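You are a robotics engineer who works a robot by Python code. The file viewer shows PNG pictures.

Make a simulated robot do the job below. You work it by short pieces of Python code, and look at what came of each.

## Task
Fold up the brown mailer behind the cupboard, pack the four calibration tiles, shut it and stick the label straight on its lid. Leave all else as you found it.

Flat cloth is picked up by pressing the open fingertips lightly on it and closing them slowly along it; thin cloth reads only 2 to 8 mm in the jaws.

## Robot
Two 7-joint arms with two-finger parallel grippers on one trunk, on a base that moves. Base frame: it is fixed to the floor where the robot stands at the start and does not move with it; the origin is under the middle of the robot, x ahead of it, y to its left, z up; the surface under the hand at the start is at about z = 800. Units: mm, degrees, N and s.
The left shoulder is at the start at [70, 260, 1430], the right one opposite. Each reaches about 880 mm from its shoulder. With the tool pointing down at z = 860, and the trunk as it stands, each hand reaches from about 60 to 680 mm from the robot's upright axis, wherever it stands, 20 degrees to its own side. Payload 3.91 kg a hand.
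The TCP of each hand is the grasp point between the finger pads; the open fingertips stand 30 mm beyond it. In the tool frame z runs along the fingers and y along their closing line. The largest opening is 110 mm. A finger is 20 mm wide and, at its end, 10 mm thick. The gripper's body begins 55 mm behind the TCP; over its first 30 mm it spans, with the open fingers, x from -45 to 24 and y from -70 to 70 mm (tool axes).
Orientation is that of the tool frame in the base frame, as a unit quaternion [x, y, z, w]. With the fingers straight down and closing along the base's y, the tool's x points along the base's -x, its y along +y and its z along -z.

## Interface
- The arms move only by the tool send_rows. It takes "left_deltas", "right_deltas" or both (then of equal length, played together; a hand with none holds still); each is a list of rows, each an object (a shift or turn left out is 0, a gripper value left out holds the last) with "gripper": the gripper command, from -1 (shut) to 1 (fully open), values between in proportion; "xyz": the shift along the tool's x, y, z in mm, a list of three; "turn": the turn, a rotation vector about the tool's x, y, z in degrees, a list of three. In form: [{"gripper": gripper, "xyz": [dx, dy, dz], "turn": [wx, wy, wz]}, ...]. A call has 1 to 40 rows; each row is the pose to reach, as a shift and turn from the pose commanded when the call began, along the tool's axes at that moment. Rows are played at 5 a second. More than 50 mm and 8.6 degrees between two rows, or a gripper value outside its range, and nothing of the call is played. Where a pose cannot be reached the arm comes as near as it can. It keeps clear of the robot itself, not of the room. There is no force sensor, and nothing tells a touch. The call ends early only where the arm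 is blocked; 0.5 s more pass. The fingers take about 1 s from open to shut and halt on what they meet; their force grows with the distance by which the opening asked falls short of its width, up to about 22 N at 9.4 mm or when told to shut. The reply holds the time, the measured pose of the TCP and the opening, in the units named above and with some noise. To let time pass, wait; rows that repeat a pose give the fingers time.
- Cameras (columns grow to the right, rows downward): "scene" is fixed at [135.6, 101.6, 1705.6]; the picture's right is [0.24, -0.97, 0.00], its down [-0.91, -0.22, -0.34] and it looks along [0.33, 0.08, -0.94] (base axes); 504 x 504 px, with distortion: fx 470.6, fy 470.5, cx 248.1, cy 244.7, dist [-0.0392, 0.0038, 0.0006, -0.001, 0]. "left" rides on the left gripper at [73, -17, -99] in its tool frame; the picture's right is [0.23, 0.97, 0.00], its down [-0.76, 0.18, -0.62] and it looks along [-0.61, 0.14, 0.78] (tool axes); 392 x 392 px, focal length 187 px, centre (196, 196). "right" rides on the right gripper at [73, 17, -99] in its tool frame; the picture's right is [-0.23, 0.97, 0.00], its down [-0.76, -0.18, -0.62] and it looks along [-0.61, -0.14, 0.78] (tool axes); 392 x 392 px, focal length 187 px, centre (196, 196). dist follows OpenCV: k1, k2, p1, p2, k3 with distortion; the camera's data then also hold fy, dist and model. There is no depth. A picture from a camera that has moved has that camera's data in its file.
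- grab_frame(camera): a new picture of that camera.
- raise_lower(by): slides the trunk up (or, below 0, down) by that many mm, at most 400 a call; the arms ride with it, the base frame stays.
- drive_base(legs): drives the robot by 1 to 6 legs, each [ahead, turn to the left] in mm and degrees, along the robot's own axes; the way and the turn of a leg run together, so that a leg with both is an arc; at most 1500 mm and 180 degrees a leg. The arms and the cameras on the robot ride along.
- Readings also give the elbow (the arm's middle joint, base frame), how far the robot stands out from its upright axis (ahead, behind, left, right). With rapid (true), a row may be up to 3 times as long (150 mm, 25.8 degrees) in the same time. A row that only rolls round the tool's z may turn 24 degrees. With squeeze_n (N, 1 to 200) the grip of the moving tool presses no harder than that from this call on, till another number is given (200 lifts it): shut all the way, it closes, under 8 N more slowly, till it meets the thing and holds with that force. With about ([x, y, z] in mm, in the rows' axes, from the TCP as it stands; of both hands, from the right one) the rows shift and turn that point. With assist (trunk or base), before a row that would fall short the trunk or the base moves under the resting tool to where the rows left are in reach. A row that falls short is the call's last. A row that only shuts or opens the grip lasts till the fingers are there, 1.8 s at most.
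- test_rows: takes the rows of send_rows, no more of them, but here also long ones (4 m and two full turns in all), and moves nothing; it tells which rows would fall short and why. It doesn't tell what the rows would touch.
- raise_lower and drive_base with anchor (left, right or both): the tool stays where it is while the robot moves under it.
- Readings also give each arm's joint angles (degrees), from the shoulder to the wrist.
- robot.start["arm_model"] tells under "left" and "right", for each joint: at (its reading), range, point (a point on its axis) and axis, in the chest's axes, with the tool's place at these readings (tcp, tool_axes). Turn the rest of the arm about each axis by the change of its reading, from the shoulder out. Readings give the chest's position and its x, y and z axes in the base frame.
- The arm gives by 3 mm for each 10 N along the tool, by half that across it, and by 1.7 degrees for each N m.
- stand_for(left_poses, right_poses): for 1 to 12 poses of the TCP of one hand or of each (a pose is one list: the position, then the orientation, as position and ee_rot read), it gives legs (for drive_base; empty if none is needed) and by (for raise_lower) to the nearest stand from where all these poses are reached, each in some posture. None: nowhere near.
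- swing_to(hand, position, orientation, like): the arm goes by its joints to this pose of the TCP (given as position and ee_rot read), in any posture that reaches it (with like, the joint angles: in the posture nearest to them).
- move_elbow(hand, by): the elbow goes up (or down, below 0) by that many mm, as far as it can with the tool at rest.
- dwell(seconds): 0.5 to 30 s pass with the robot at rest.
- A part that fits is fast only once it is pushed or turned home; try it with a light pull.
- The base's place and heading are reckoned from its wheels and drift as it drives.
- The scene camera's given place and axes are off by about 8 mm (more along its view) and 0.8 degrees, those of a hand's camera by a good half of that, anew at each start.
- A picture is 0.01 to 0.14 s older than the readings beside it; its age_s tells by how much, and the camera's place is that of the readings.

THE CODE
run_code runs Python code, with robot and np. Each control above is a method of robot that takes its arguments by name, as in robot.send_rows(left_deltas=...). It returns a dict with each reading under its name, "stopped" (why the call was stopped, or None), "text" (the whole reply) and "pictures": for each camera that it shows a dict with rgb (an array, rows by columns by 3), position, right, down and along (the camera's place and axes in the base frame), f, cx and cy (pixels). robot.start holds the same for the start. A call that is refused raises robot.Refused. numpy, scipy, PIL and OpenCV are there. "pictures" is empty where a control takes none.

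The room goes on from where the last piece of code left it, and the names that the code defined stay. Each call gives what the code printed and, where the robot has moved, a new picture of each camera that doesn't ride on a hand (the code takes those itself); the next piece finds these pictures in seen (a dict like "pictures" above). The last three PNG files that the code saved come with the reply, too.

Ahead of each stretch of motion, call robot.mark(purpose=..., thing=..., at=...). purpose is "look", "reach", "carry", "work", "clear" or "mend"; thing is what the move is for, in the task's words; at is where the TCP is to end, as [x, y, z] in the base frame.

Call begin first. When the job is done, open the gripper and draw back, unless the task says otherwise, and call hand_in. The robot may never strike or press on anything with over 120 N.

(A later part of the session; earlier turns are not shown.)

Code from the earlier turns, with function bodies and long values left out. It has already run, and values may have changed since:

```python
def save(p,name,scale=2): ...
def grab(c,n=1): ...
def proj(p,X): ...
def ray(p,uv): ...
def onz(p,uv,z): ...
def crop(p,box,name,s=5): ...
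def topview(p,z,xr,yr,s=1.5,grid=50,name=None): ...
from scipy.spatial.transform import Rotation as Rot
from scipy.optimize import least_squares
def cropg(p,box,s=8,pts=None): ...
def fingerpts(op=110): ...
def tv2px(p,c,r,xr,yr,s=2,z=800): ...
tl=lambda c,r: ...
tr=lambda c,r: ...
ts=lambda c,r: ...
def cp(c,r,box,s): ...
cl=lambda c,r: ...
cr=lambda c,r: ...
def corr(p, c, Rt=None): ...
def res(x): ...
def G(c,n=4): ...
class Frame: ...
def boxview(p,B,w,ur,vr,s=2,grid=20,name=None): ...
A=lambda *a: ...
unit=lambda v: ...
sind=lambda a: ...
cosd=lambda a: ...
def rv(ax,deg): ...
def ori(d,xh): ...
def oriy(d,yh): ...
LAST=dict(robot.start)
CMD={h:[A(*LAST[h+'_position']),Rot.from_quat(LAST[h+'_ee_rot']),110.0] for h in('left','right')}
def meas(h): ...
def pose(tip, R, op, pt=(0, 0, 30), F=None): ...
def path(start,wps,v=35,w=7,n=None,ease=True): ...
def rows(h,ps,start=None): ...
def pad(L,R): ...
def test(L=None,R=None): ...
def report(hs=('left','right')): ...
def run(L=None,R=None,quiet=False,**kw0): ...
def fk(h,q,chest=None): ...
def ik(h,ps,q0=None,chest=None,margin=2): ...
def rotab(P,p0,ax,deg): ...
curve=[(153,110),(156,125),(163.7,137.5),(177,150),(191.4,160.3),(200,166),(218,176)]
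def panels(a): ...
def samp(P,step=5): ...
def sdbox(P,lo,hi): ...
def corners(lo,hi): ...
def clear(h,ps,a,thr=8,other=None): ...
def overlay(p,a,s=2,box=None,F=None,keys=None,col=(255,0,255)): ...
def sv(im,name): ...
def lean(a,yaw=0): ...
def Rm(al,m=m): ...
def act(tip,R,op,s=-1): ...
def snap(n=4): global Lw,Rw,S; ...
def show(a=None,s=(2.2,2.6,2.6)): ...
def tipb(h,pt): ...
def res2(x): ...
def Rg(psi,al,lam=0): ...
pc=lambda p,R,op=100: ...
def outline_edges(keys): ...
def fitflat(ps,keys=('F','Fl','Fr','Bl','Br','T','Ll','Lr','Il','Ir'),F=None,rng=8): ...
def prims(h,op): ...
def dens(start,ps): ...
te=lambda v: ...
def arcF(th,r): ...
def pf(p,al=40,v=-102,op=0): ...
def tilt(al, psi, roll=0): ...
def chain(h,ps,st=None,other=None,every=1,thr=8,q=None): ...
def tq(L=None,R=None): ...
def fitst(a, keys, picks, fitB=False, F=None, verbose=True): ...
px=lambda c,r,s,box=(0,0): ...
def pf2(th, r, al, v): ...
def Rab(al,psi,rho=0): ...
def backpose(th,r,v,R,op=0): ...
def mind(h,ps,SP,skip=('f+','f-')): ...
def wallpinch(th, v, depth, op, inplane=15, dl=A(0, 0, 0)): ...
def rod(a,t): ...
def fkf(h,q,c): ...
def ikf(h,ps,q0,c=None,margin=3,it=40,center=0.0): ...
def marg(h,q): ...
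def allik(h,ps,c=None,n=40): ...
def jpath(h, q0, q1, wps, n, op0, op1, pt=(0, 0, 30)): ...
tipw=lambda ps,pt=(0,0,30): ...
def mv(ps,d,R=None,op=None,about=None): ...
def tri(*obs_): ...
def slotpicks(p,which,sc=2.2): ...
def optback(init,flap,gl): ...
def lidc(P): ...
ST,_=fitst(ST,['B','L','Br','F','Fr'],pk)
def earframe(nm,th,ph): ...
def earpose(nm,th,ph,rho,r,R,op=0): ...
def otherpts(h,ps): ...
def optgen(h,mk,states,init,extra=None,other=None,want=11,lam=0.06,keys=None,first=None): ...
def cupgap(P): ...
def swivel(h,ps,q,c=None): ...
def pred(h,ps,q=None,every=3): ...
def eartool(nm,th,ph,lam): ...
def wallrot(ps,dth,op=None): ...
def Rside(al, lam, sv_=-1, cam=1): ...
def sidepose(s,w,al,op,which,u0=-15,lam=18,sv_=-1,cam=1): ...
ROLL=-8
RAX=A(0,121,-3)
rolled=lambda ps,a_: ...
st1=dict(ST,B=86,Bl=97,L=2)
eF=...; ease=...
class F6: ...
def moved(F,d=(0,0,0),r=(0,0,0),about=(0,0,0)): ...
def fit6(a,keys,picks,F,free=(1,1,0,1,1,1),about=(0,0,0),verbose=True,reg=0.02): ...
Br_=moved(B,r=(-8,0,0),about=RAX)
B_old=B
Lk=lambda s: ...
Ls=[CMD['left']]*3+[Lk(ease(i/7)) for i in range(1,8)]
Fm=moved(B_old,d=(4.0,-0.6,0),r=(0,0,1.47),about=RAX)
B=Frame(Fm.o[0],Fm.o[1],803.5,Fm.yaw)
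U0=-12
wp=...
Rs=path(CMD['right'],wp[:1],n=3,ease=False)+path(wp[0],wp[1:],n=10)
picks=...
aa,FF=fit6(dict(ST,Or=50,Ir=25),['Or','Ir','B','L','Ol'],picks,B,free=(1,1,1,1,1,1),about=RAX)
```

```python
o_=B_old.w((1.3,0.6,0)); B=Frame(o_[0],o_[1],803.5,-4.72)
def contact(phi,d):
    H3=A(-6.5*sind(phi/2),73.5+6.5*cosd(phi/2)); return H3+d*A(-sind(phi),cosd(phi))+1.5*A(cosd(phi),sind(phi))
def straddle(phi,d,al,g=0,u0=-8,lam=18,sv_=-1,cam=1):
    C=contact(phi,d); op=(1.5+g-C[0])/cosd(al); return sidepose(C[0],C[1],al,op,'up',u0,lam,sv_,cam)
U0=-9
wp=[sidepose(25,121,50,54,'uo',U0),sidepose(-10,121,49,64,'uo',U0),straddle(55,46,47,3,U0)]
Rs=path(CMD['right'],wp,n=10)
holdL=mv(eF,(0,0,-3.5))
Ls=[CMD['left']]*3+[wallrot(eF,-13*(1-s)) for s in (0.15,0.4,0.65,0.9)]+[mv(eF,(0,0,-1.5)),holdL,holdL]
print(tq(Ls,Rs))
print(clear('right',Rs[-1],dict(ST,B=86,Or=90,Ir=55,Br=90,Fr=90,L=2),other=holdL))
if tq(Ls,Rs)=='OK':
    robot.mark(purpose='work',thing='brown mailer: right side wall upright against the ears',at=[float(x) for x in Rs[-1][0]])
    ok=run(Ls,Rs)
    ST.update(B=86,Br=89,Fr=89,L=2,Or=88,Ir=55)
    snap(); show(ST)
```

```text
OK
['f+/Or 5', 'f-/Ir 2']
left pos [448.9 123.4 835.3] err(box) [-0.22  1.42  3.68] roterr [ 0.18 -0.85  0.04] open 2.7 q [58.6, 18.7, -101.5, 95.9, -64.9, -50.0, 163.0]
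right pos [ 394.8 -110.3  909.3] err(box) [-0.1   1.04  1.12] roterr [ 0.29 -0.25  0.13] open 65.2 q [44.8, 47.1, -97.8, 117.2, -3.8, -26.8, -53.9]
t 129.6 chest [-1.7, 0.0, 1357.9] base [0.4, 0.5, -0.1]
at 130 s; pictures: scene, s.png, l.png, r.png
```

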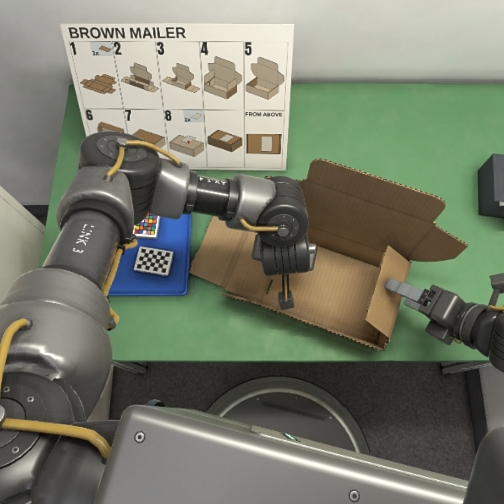

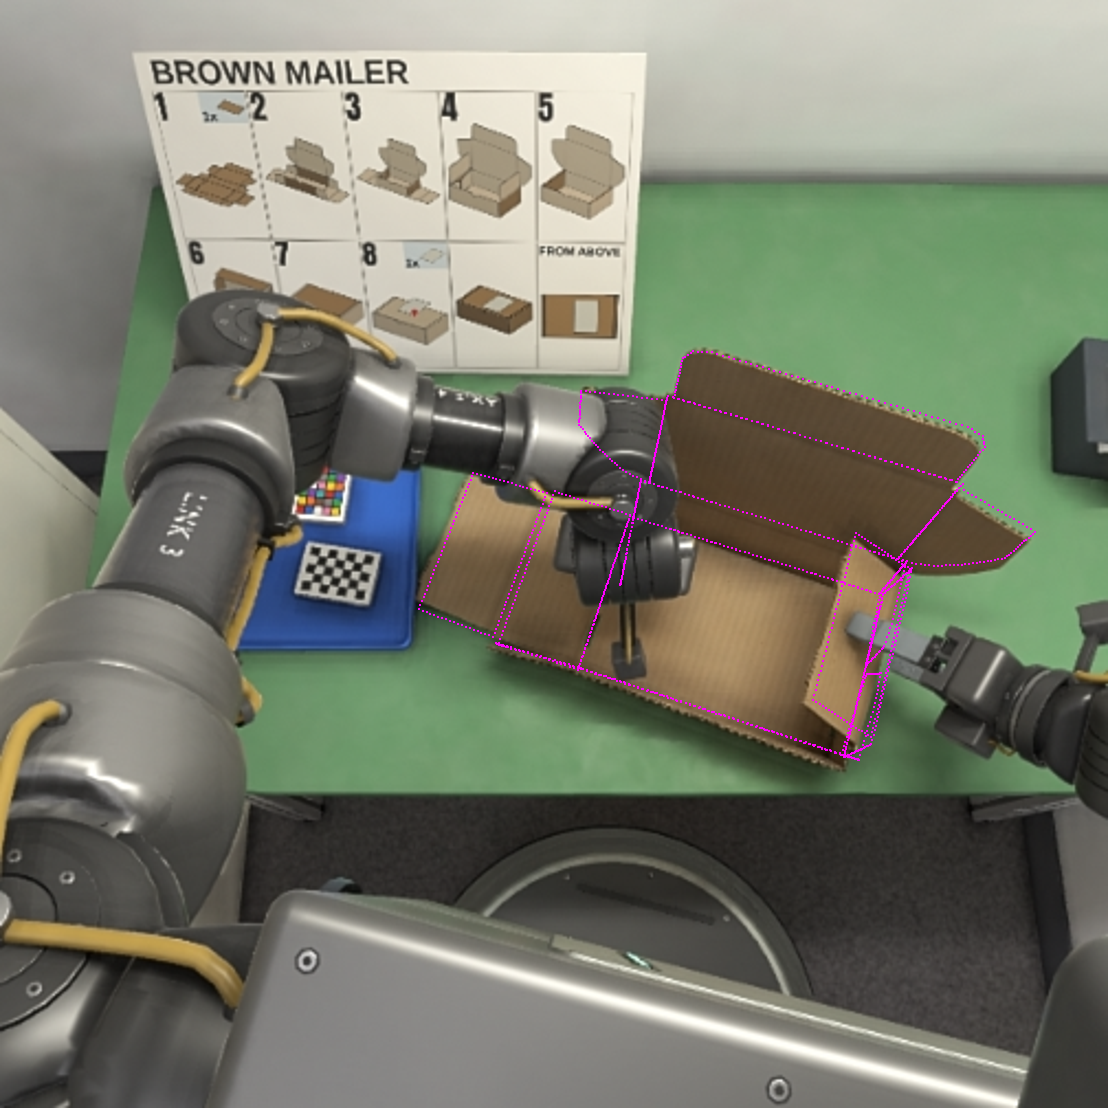

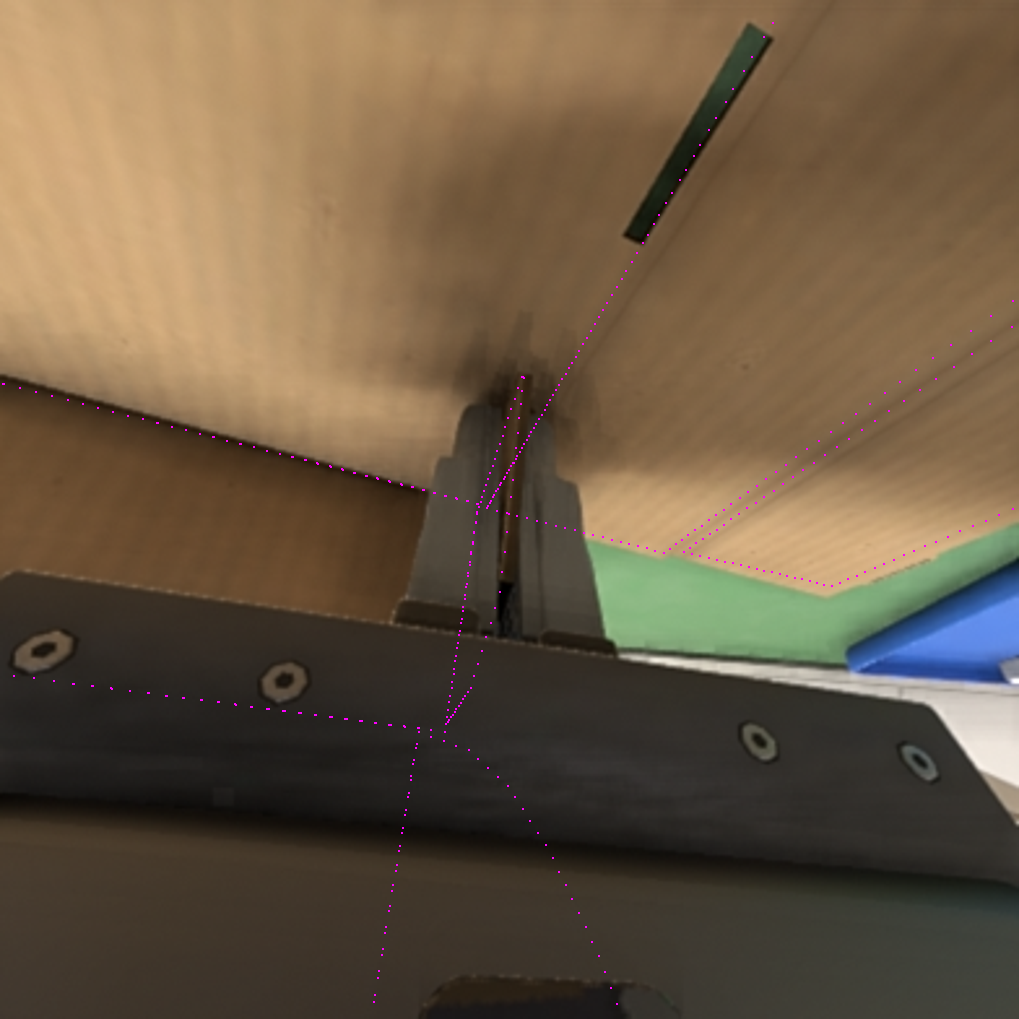

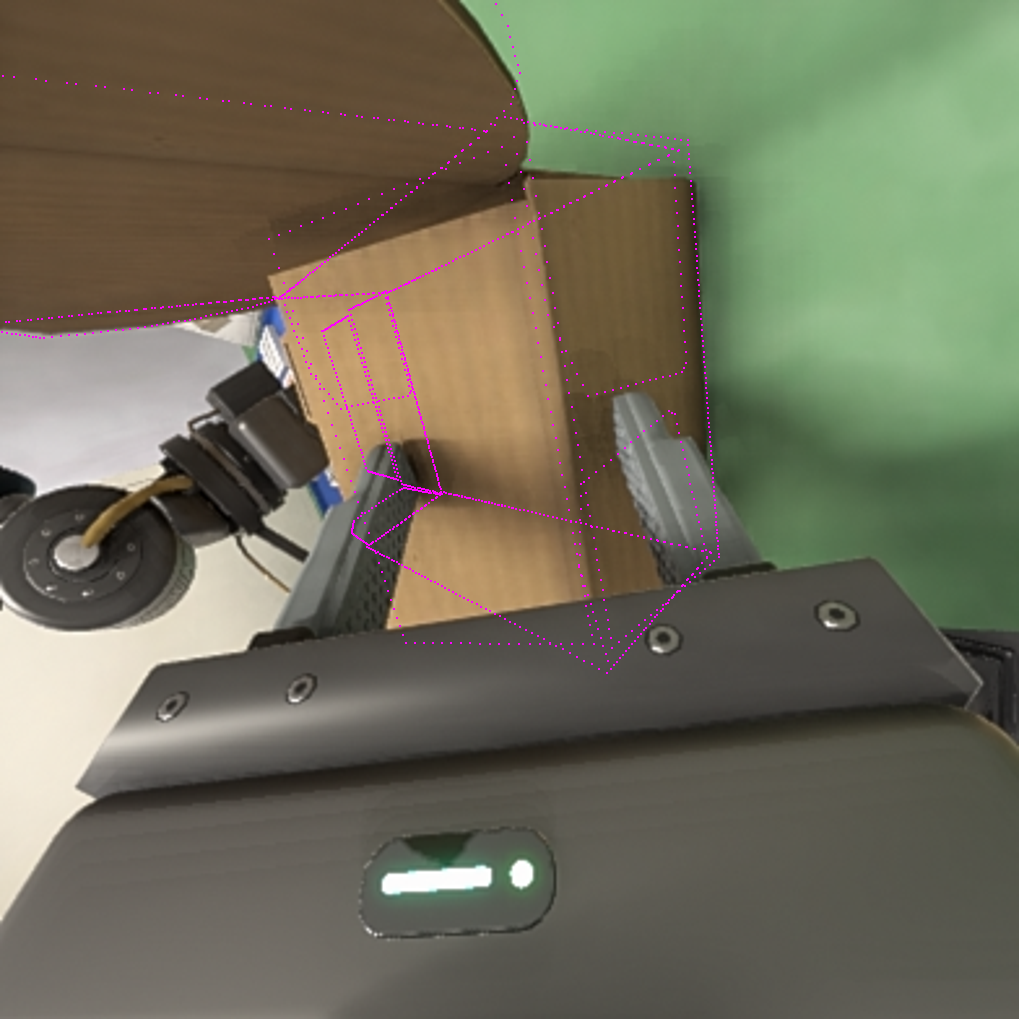

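```python
picks=[(Rw,px(268,276,2.6),'Ir',2),(Rw,px(530,180,2.6),'Or',2),(Rw,px(694,180,2.6),'Or',1),(S,px(853,540,2.2),'Ir',2),(S,px(805,703,2.2),'Ir',3),
 (S,px(468,476,2.2),'Il',2),(S,px(418,603,2.2),'Il',3),(Lw,px(0,376,2.6),'B',(0,3)),(Lw,px(425,492,2.6),'B',(0,3)),(Lw,px(826,597,2.6),'Il',2),(Lw,px(632,240,2.6),None,A(-25,114.25,0)),(Lw,px(761,31,2.6),None,A(-56.5,114.25,0)),
 (Rw,px(505,183,2.6),'L',0),(S,px(1029,542,2.2),'Lr',len(curve)),(S,px(843,768,2.2),'F',1),(Rw,px(707,430,2.6),'Or',(0,1))]
aa,FF=fit6(ST,['Or','Ir','B','L','Ol','F'],picks,B,free=(1,1,1,1,1,1),about=RAX)
print(B.b(FF.o).round(1),FF.yaw, B.b(FF.w((0,-121,0))).round(1))
sv(overlay(S,aa,4,(170,130,484,380),F=FF),'s.png'); sv(overlay(Rw,aa,4.5,(70,30,300,260),F=FF),'r.png'); sv(overlay(Lw,aa,2.6,F=FF),'l.png')
p_,R_=meas('right'); o=LAST[[k for k in LAST if 'right' in k and 'open' in k][0]]/2
print(FF.b(p_+R_.apply((-10,-o,30))).round(1),FF.b(p_+R_.apply((-10,o,30))).round(1))
```

```text
{'Or': 92.0, 'Ir': 46.7, 'B': 87.7, 'L': -3.7, 'Ol': -1.1, 'F': 77.7} d [-2.04  2.89  2.37  1.12 -0.42 -1.91] res [ 0.2 -0.6 -0.9 -0.2 -0.9 -1.2  0.4  0.3 -0.3  1.8  2.6 -3.7 -1.8  0.1 -1.9 -0.2  0.6 -0.9  0.3 -0.3  0.3 -0.7 -0.3  0.1  2.2  0.4  2.1  0.8 -0.9]
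[-6.1  2.9 -0. ] -6.633905019846531 [ -10.1 -118.    -2.4]
[  0.4 -80.9 109.9] [   1.9 -126.    62.9]
at 130 s; pictures: s.png, r.png, l.png
```

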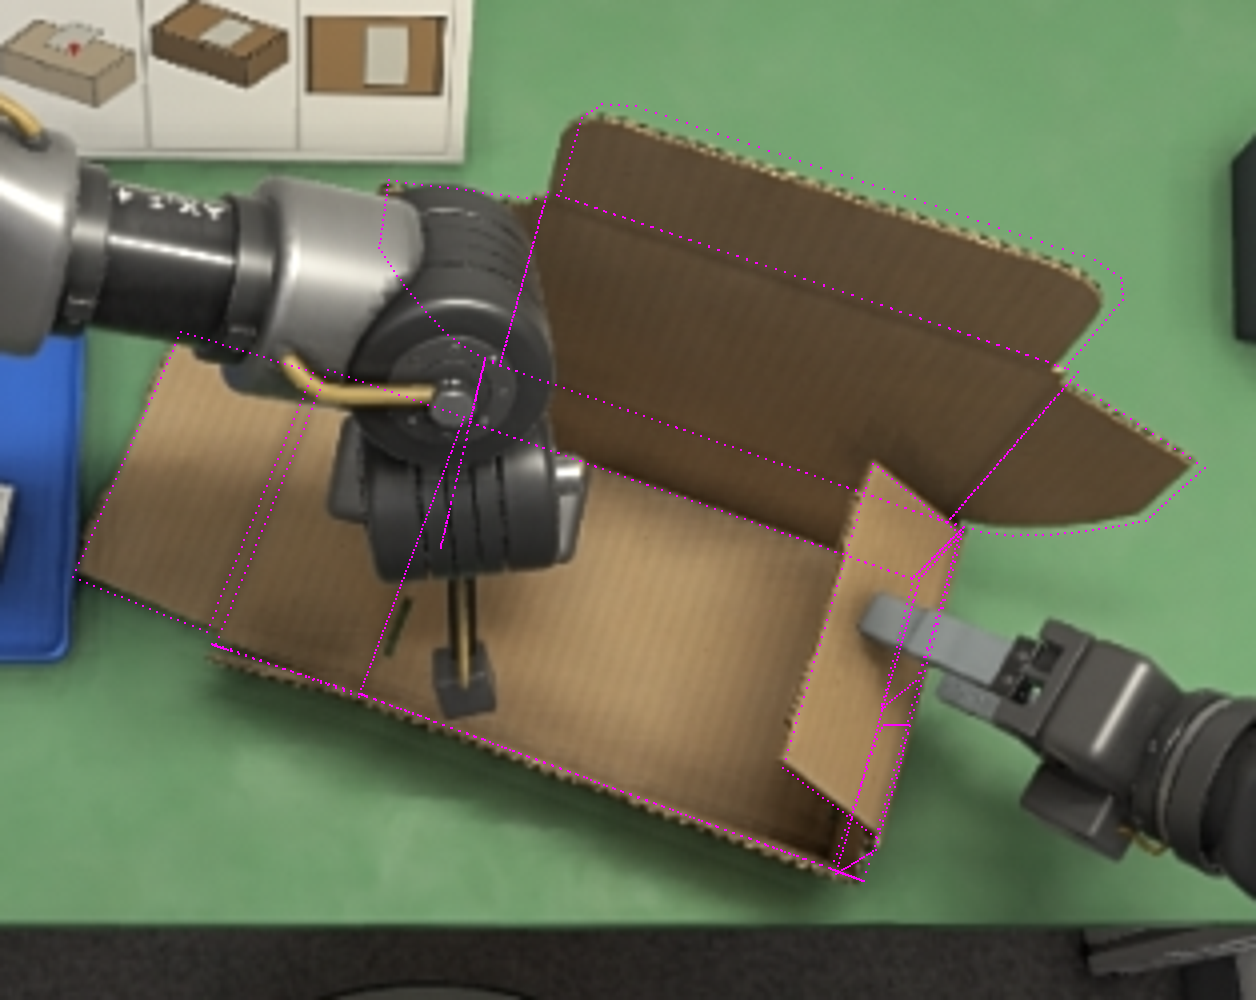

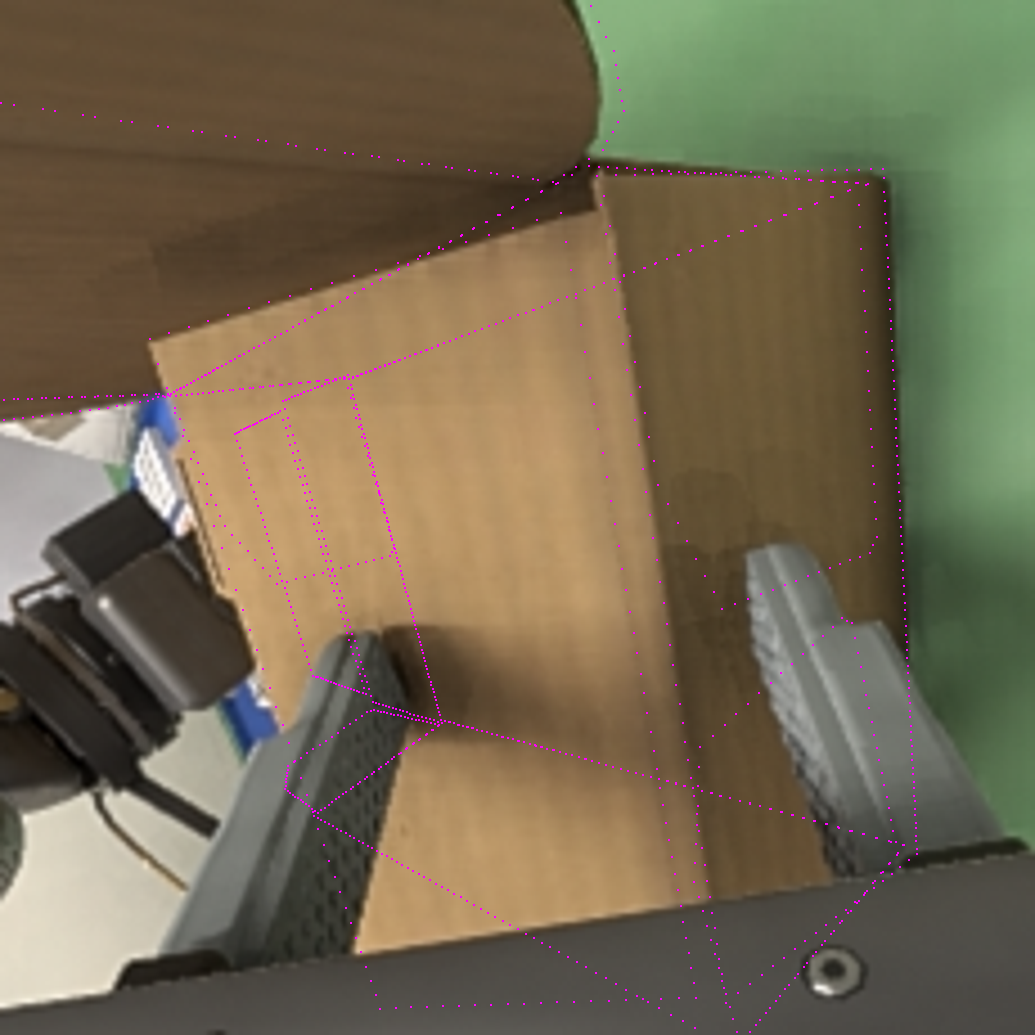

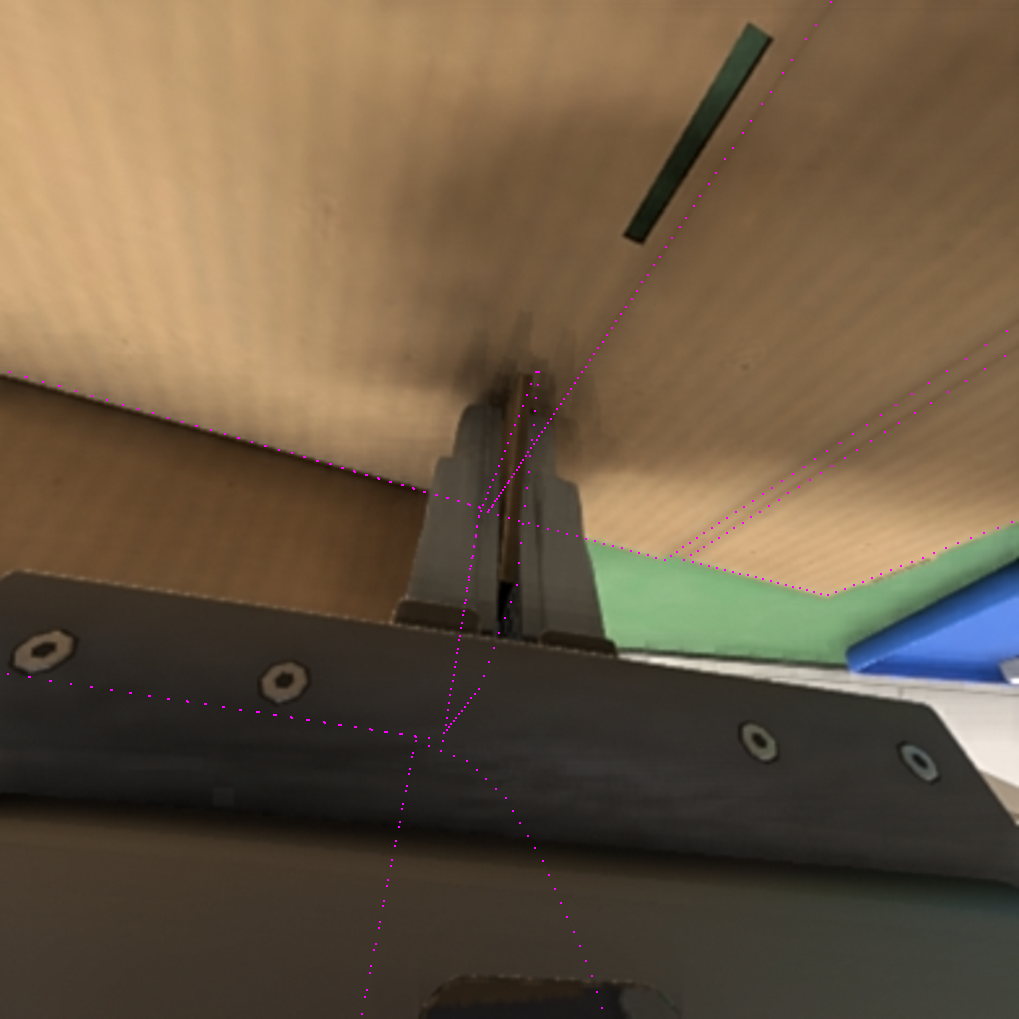

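```python
bx=(70,30)
picks=[(Rw,px(151,343,4.5,bx),'Ir',2),(Rw,px(598,173,4.5,bx),'Or',2),(Rw,px(886,178,4.5,bx),None,A(78,-122.5,-3)),(S,px(853,540,2.2),'Ir',2),(S,px(805,703,2.2),'Ir',3),
 (S,px(468,476,2.2),'Il',2),(Lw,px(0,376,2.6),'B',(0,3)),(Lw,px(425,492,2.6),'B',(0,3)),(Lw,px(632,240,2.6),None,A(-25,114.25,0)),(Lw,px(761,31,2.6),None,A(-56.5,114.25,0)),
 (S,px(843,768,2.2),'F',1),(Rw,px(708,900,4.5,bx),'Or',(2,3)),(Rw,px(598,210,4.5,bx),'Ir',(1,2))]
aa,FF=fit6(ST,['Or','Ir','F'],picks,B,free=(1,1,0,0,0,1),about=RAX)
print(B.b(FF.o).round(1),FF.yaw, B.b(FF.w((0,-121,0))).round(1))
aa2,FF2=fit6(ST,['Or','Ir','F'],picks,B,free=(1,1,0,1,1,1),about=(76.5,121,-3))
print(B.b(FF2.o).round(1),FF2.yaw, B.b(FF2.w((0,-121,0))).round(1))
sv(overlay(S,aa,4,(170,130,484,380),F=FF),'s.png'); sv(overlay(Rw,aa,4.5,(70,30,300,260),F=FF),'r.png')
print(FF.b(p_+R_.apply((-10,-o,30))).round(1),FF.b(p_+R_.apply((-10,o,30))).round(1))
```

```text
{'Or': 88.9, 'Ir': 50.9, 'F': 77.4} d [-2.11  3.89  0.    0.    0.   -2.07] res [ 0.  -1.  -0.4 -0.  -0.3 -0.9  0.4  0.2 -0.3  1.5  2.4 -3.4 -2.2 -2.3  1.1 -0.8  0.9 -0.6  1.2  0.5  0.6  1.4]
[-6.5  4.   0. ] -6.7873990798972255 [ -10.8 -117.     0. ]
{'Or': 86.9, 'Ir': 54.5, 'F': 77.7} d [-2.    0.71  0.   -0.56 -0.22 -2.2 ] res [ 0.1 -0.4 -0.5 -0.  -1.1 -0.8  0.5  0.6 -0.4  2.   2.7 -3.2 -1.2 -2.1  0.9 -0.9  0.6 -0.7  1.1  0.4  0.5  1.3]
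[-6.6  3.8  0.9] -6.9157231894792535 [ -11.2 -117.1    2. ]
[  0.3 -84.1 108.3] [   2.2 -128.3   60.4]
at 130 s; pictures: s.png, r.png
```

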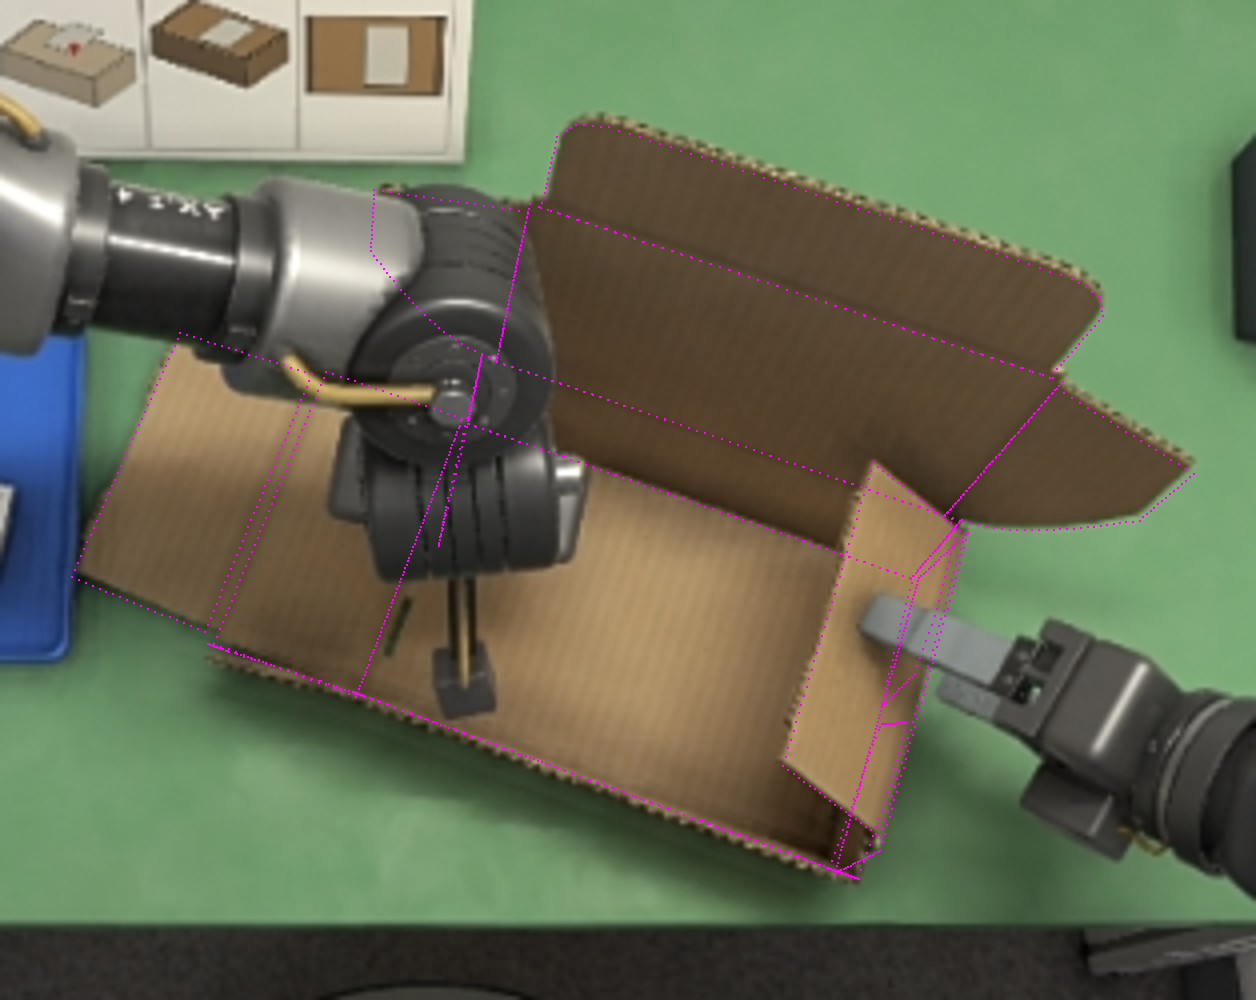

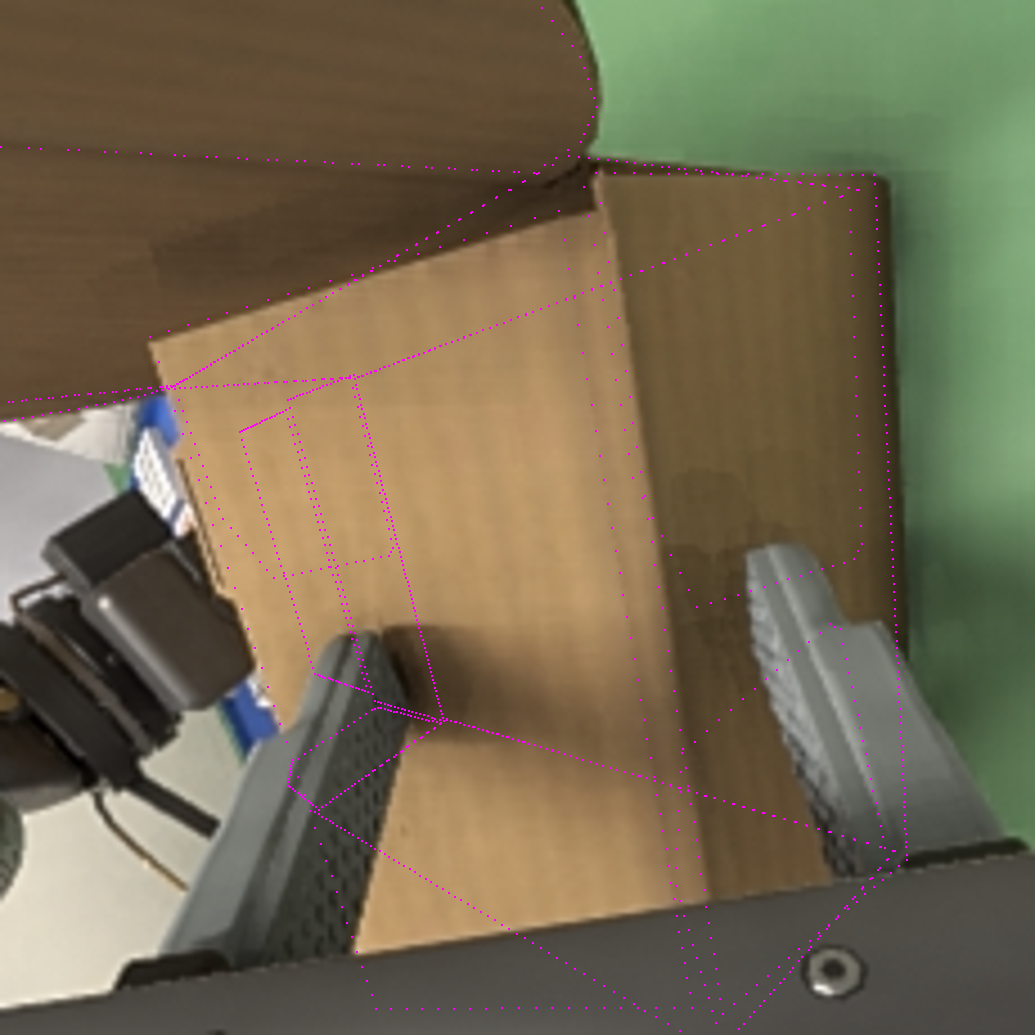

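```python
B=Frame(FF.o[0],FF.o[1],803.5,FF.yaw); ST.update(Or=89,Ir=51,F=77.5)
def quant(ps,op0,step=3.3):
    out=[]; cur=op0
    for i,p_ in enumerate(ps):
        if abs(p_[2]-cur)>=step: cur=p_[2]
        out.append([p_[0],p_[1],cur])
    return out
U0=-1
wp=[straddle(75,47,35,1.5,U0),straddle(95,47,22,0.3,U0),straddle(120,45,8,0,U0),straddle(138,42,2,0,U0),straddle(152,40,0,0,U0)]
Rs=quant(path(CMD['right'],wp,v=9,w=5),CMD['right'][2])
print(len(Rs),tq(R=Rs),[round(p_[2]) for p_ in Rs]); pred('right',Rs,every=4)
for p_,ph_ in zip(wp,(75,95,120,138,152)): print(clear('right',p_,dict(ST,Or=90,Ir=ph_),other=CMD['left'],thr=12))
if tq(R=Rs)=='OK':
    robot.mark(purpose='work',thing='brown mailer: roll right inner wall over the ears',at=[float(x) for x in Rs[-1][0]])
    ok=run(R=Rs)
    ST.update(Or=90,Ir=152,F=83)
    snap(); show(ST)
```

```text
12 OK [65, 65, 65, 65, 61, 61, 56, 56, 49, 43, 36, 28]
   0 [ 46.  46. -98. 118.  -7. -31. -52.] [ 271. -510. 1156.] 0.0
   4 [  54.   35. -100.  119.  -32.  -50.  -30.] [ 331. -453. 1163.] 0.0
   8 [  63.   16. -104.  112.  -73.  -52.   10.] [ 395. -339. 1182.] 0.0
   11 [  66.    8. -111.  107.  -80.  -47.   20.] [ 411. -287. 1196.] 0.0
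  min cupboard gap 874 max err 0.0
['f+/Br 7', 'f+/Or 3', 'f-/Ir 3']
['f+/Br 5', 'f+/Or 3', 'f-/Ir 3']
['f+/Fr 12', 'f+/Br 4', 'f+/Or 2', 'f+/Ir 11', 'f-/Ir 2', 'k+/Fr 12', 'k+/Or 5', 'k+/Ir 11']
['f+/Fr 9', 'f+/Br 4', 'f+/Or 2', 'f+/Ir 9', 'f-/Ir 2', 'k+/Fr 9', 'k+/Or 3', 'k+/Ir 9']
['f+/Fr 8', 'f+/Br 4', 'f+/Or 1', 'f+/Ir 8', 'f-/Ir 4', 'k+/Fr 7', 'k+/Br 11', 'k+/Or 1', 'k+/Ir 8']
left pos [448.7 123.6 835. ] err(box) [-0.49  1.59  3.38] roterr [ 0.05 -1.09 -0.23] open 2.7 q [58.5, 18.6, -101.6, 95.2, -64.0, -49.9, 161.9]
right pos [392.7 -80.3 898.7] err(box) [-2.59  8.69 23.12] roterr [ 3.94 -0.8  -0.15] open 46.8 q [68.6, 9.3, -111.1, 111.5, -78.4, -47.4, 22.1]
t 132.6 chest [-4.0, 2.8, 1359.4] base [0.5, 0.5, -0.1]
at 137 s; pictures: scene, s.png, l.png, r.png
```

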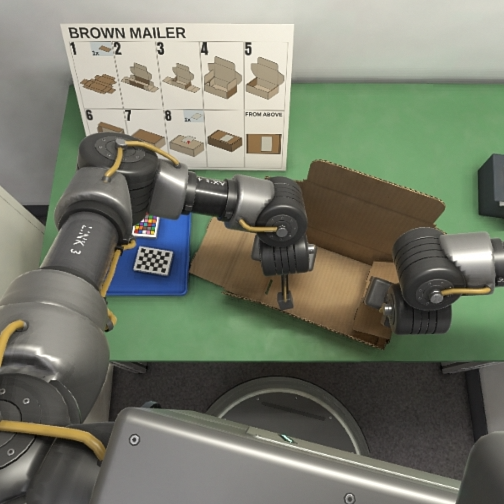

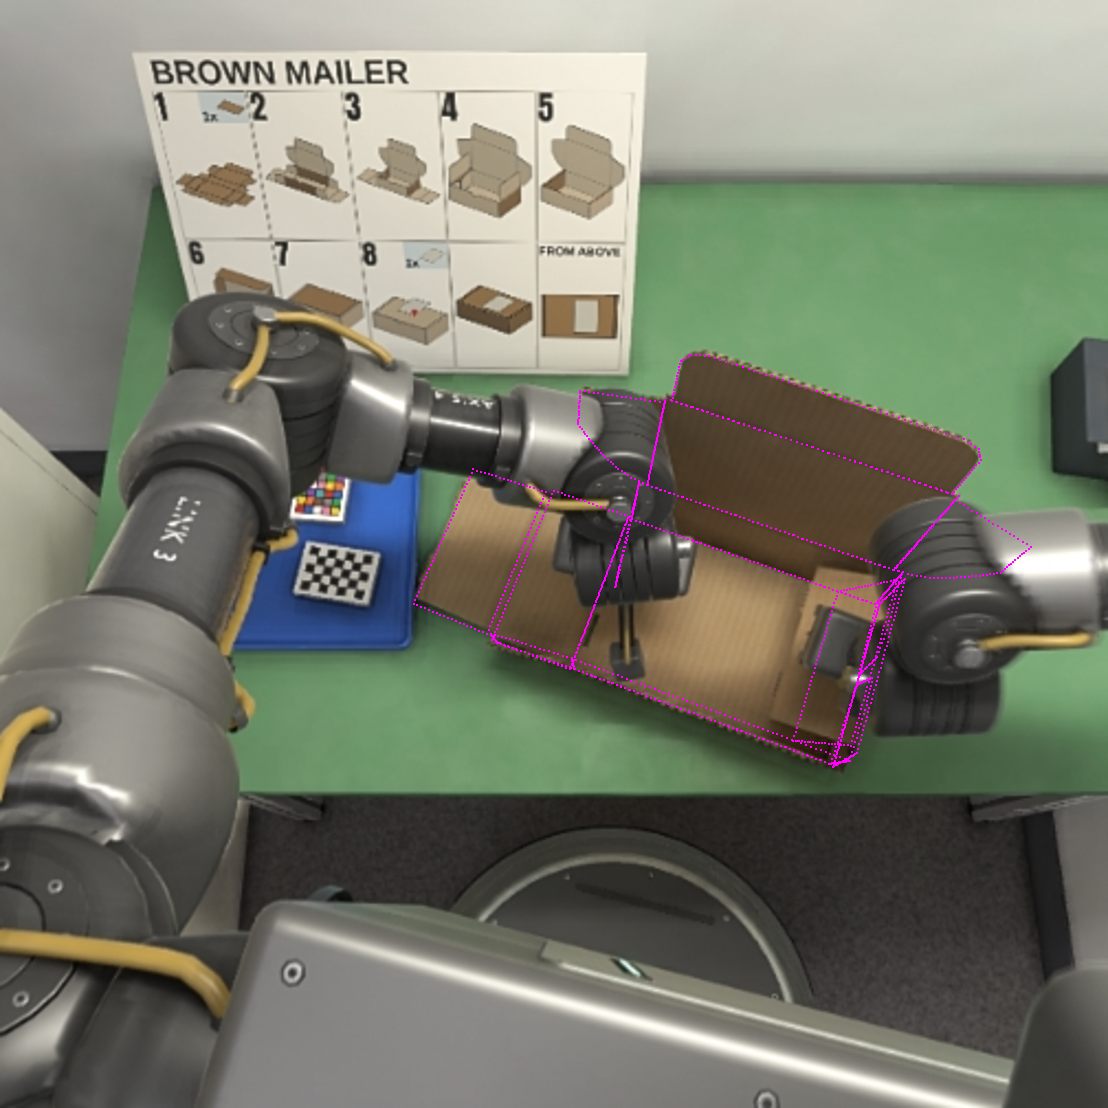

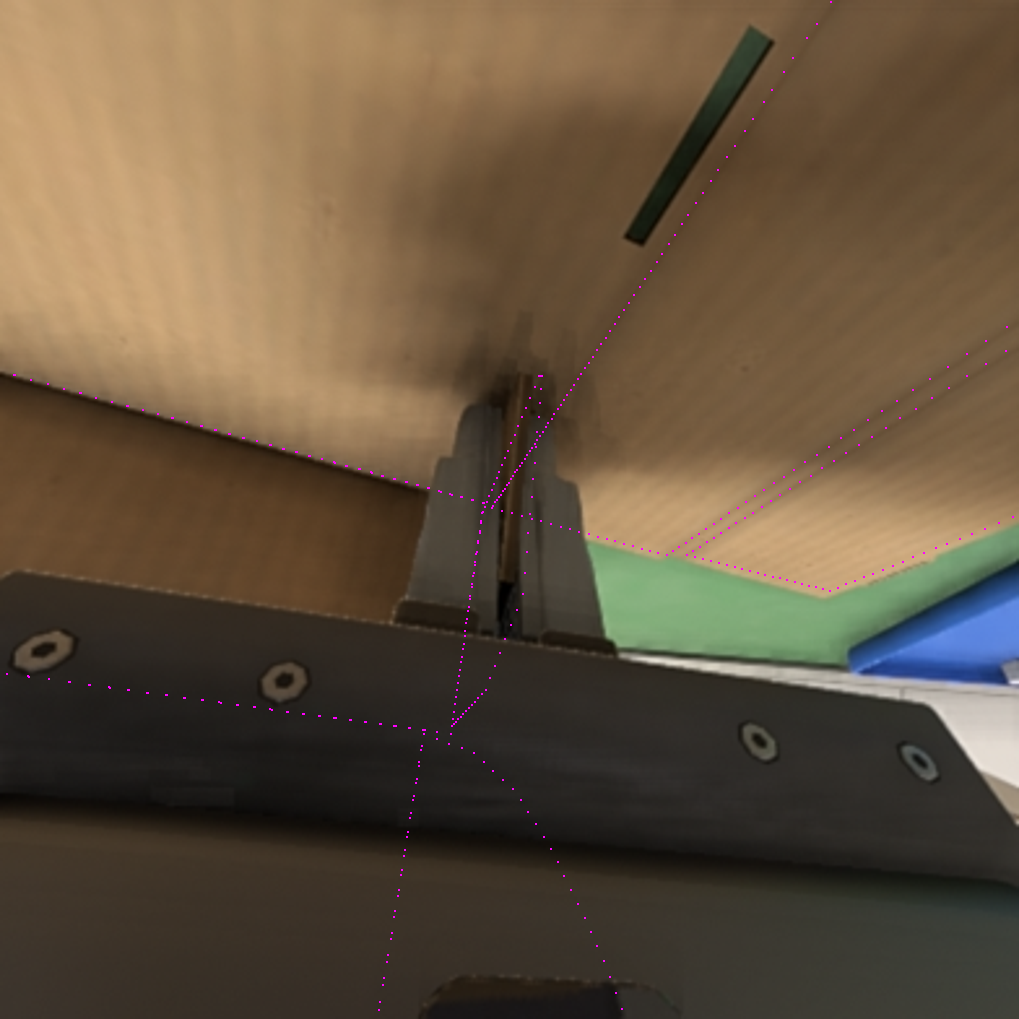

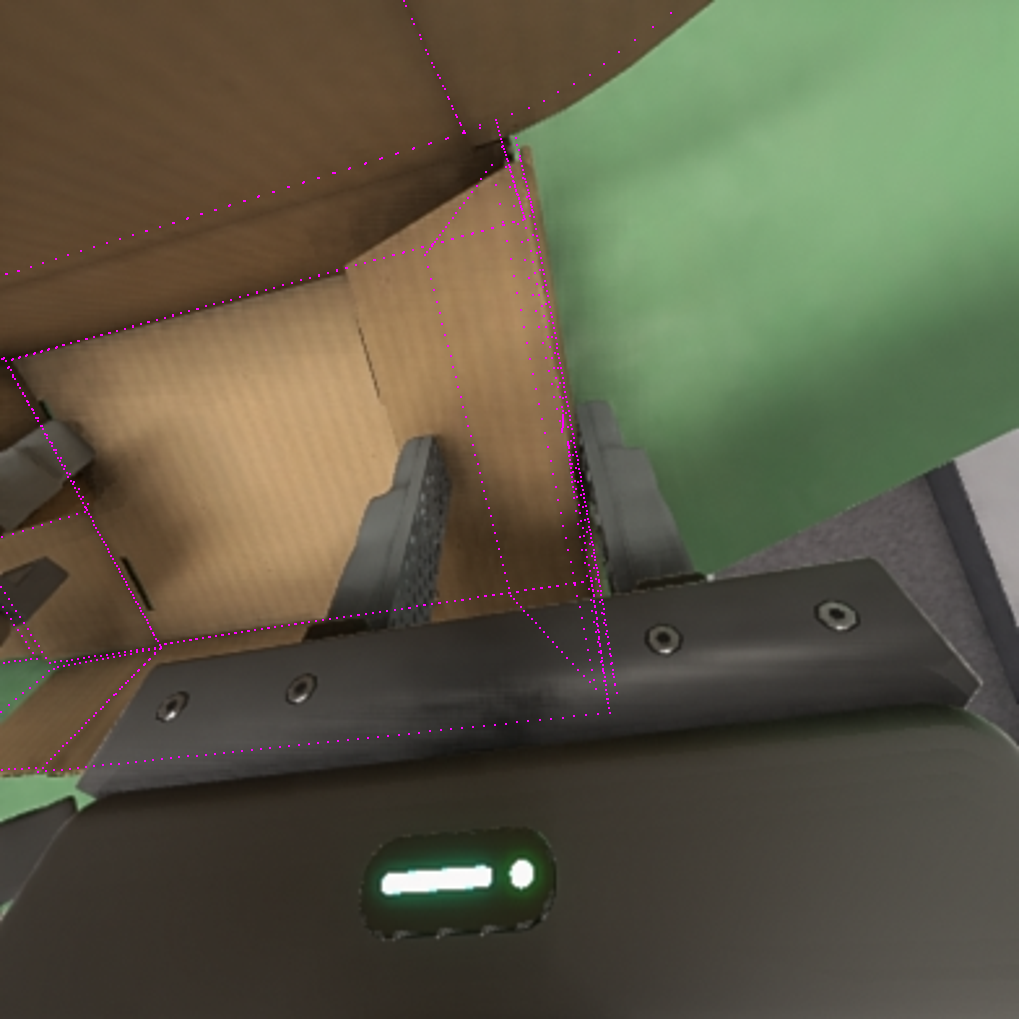

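```python
Sj,Rj,Lj=S,Rw,Lw
pm,Rm=meas('right'); pc,Rc,_=CMD['right']
tgt=[pm+B.R.apply((0,-1.0,-1.5)),Rm,47.]
Rs=path(CMD['right'],[tgt],n=3,ease=False); Rs=[[a_[0],a_[1],47.] for a_ in Rs]
robot.mark(purpose='mend',thing='brown mailer: ease off the stuck right inner wall',at=[float(x) for x in tgt[0]])
ok=run(R=Rs)
snap()
sv(cropg(S,(335,245,425,365),9),'s.png'); sv(cropg(Rw,(110,30,270,250),5),'r.png'); sv(cropg(Rj,(110,30,270,250),5),'l.png')
print([k for k in LAST if k!='pictures'])
```

```text
left pos [448.2 121.7 834.4] err(box) [-0.77 -0.36  2.78] roterr [-0.05 -0.63  0.  ] open 2.7 q [58.6, 18.7, -101.4, 95.9, -64.9, -49.7, 163.0]
right pos [392.9 -80.8 897.5] err(box) [0.26 0.53 0.3 ] roterr [-0.11 -0.01 -0.02] open 47.9 q [72.5, 7.0, -116.6, 112.7, -74.6, -45.6, 25.4]
t 138.0 chest [-1.0, -0.5, 1359.0] base [0.4, 0.5, -0.1]
['stopped', 'text', 't', 'left_position', 'left_ee_rot', 'left_opening', 'left_joint angles', 'left_elbow', 'right_position', 'right_ee_rot', 'right_opening', 'right_joint angles', 'right_elbow', 'trunk travel left (down, up)', 'robot x, y, heading', 'stands out', 'chest position', 'chest axes', 'arm_model', "left joints allow a turn about the tool's z of", "right joints allow a turn about the tool's z of", 'right hand out of reach, approached as far as the arm can']
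at 138 s; pictures: scene, s.png, r.png, l.png
```

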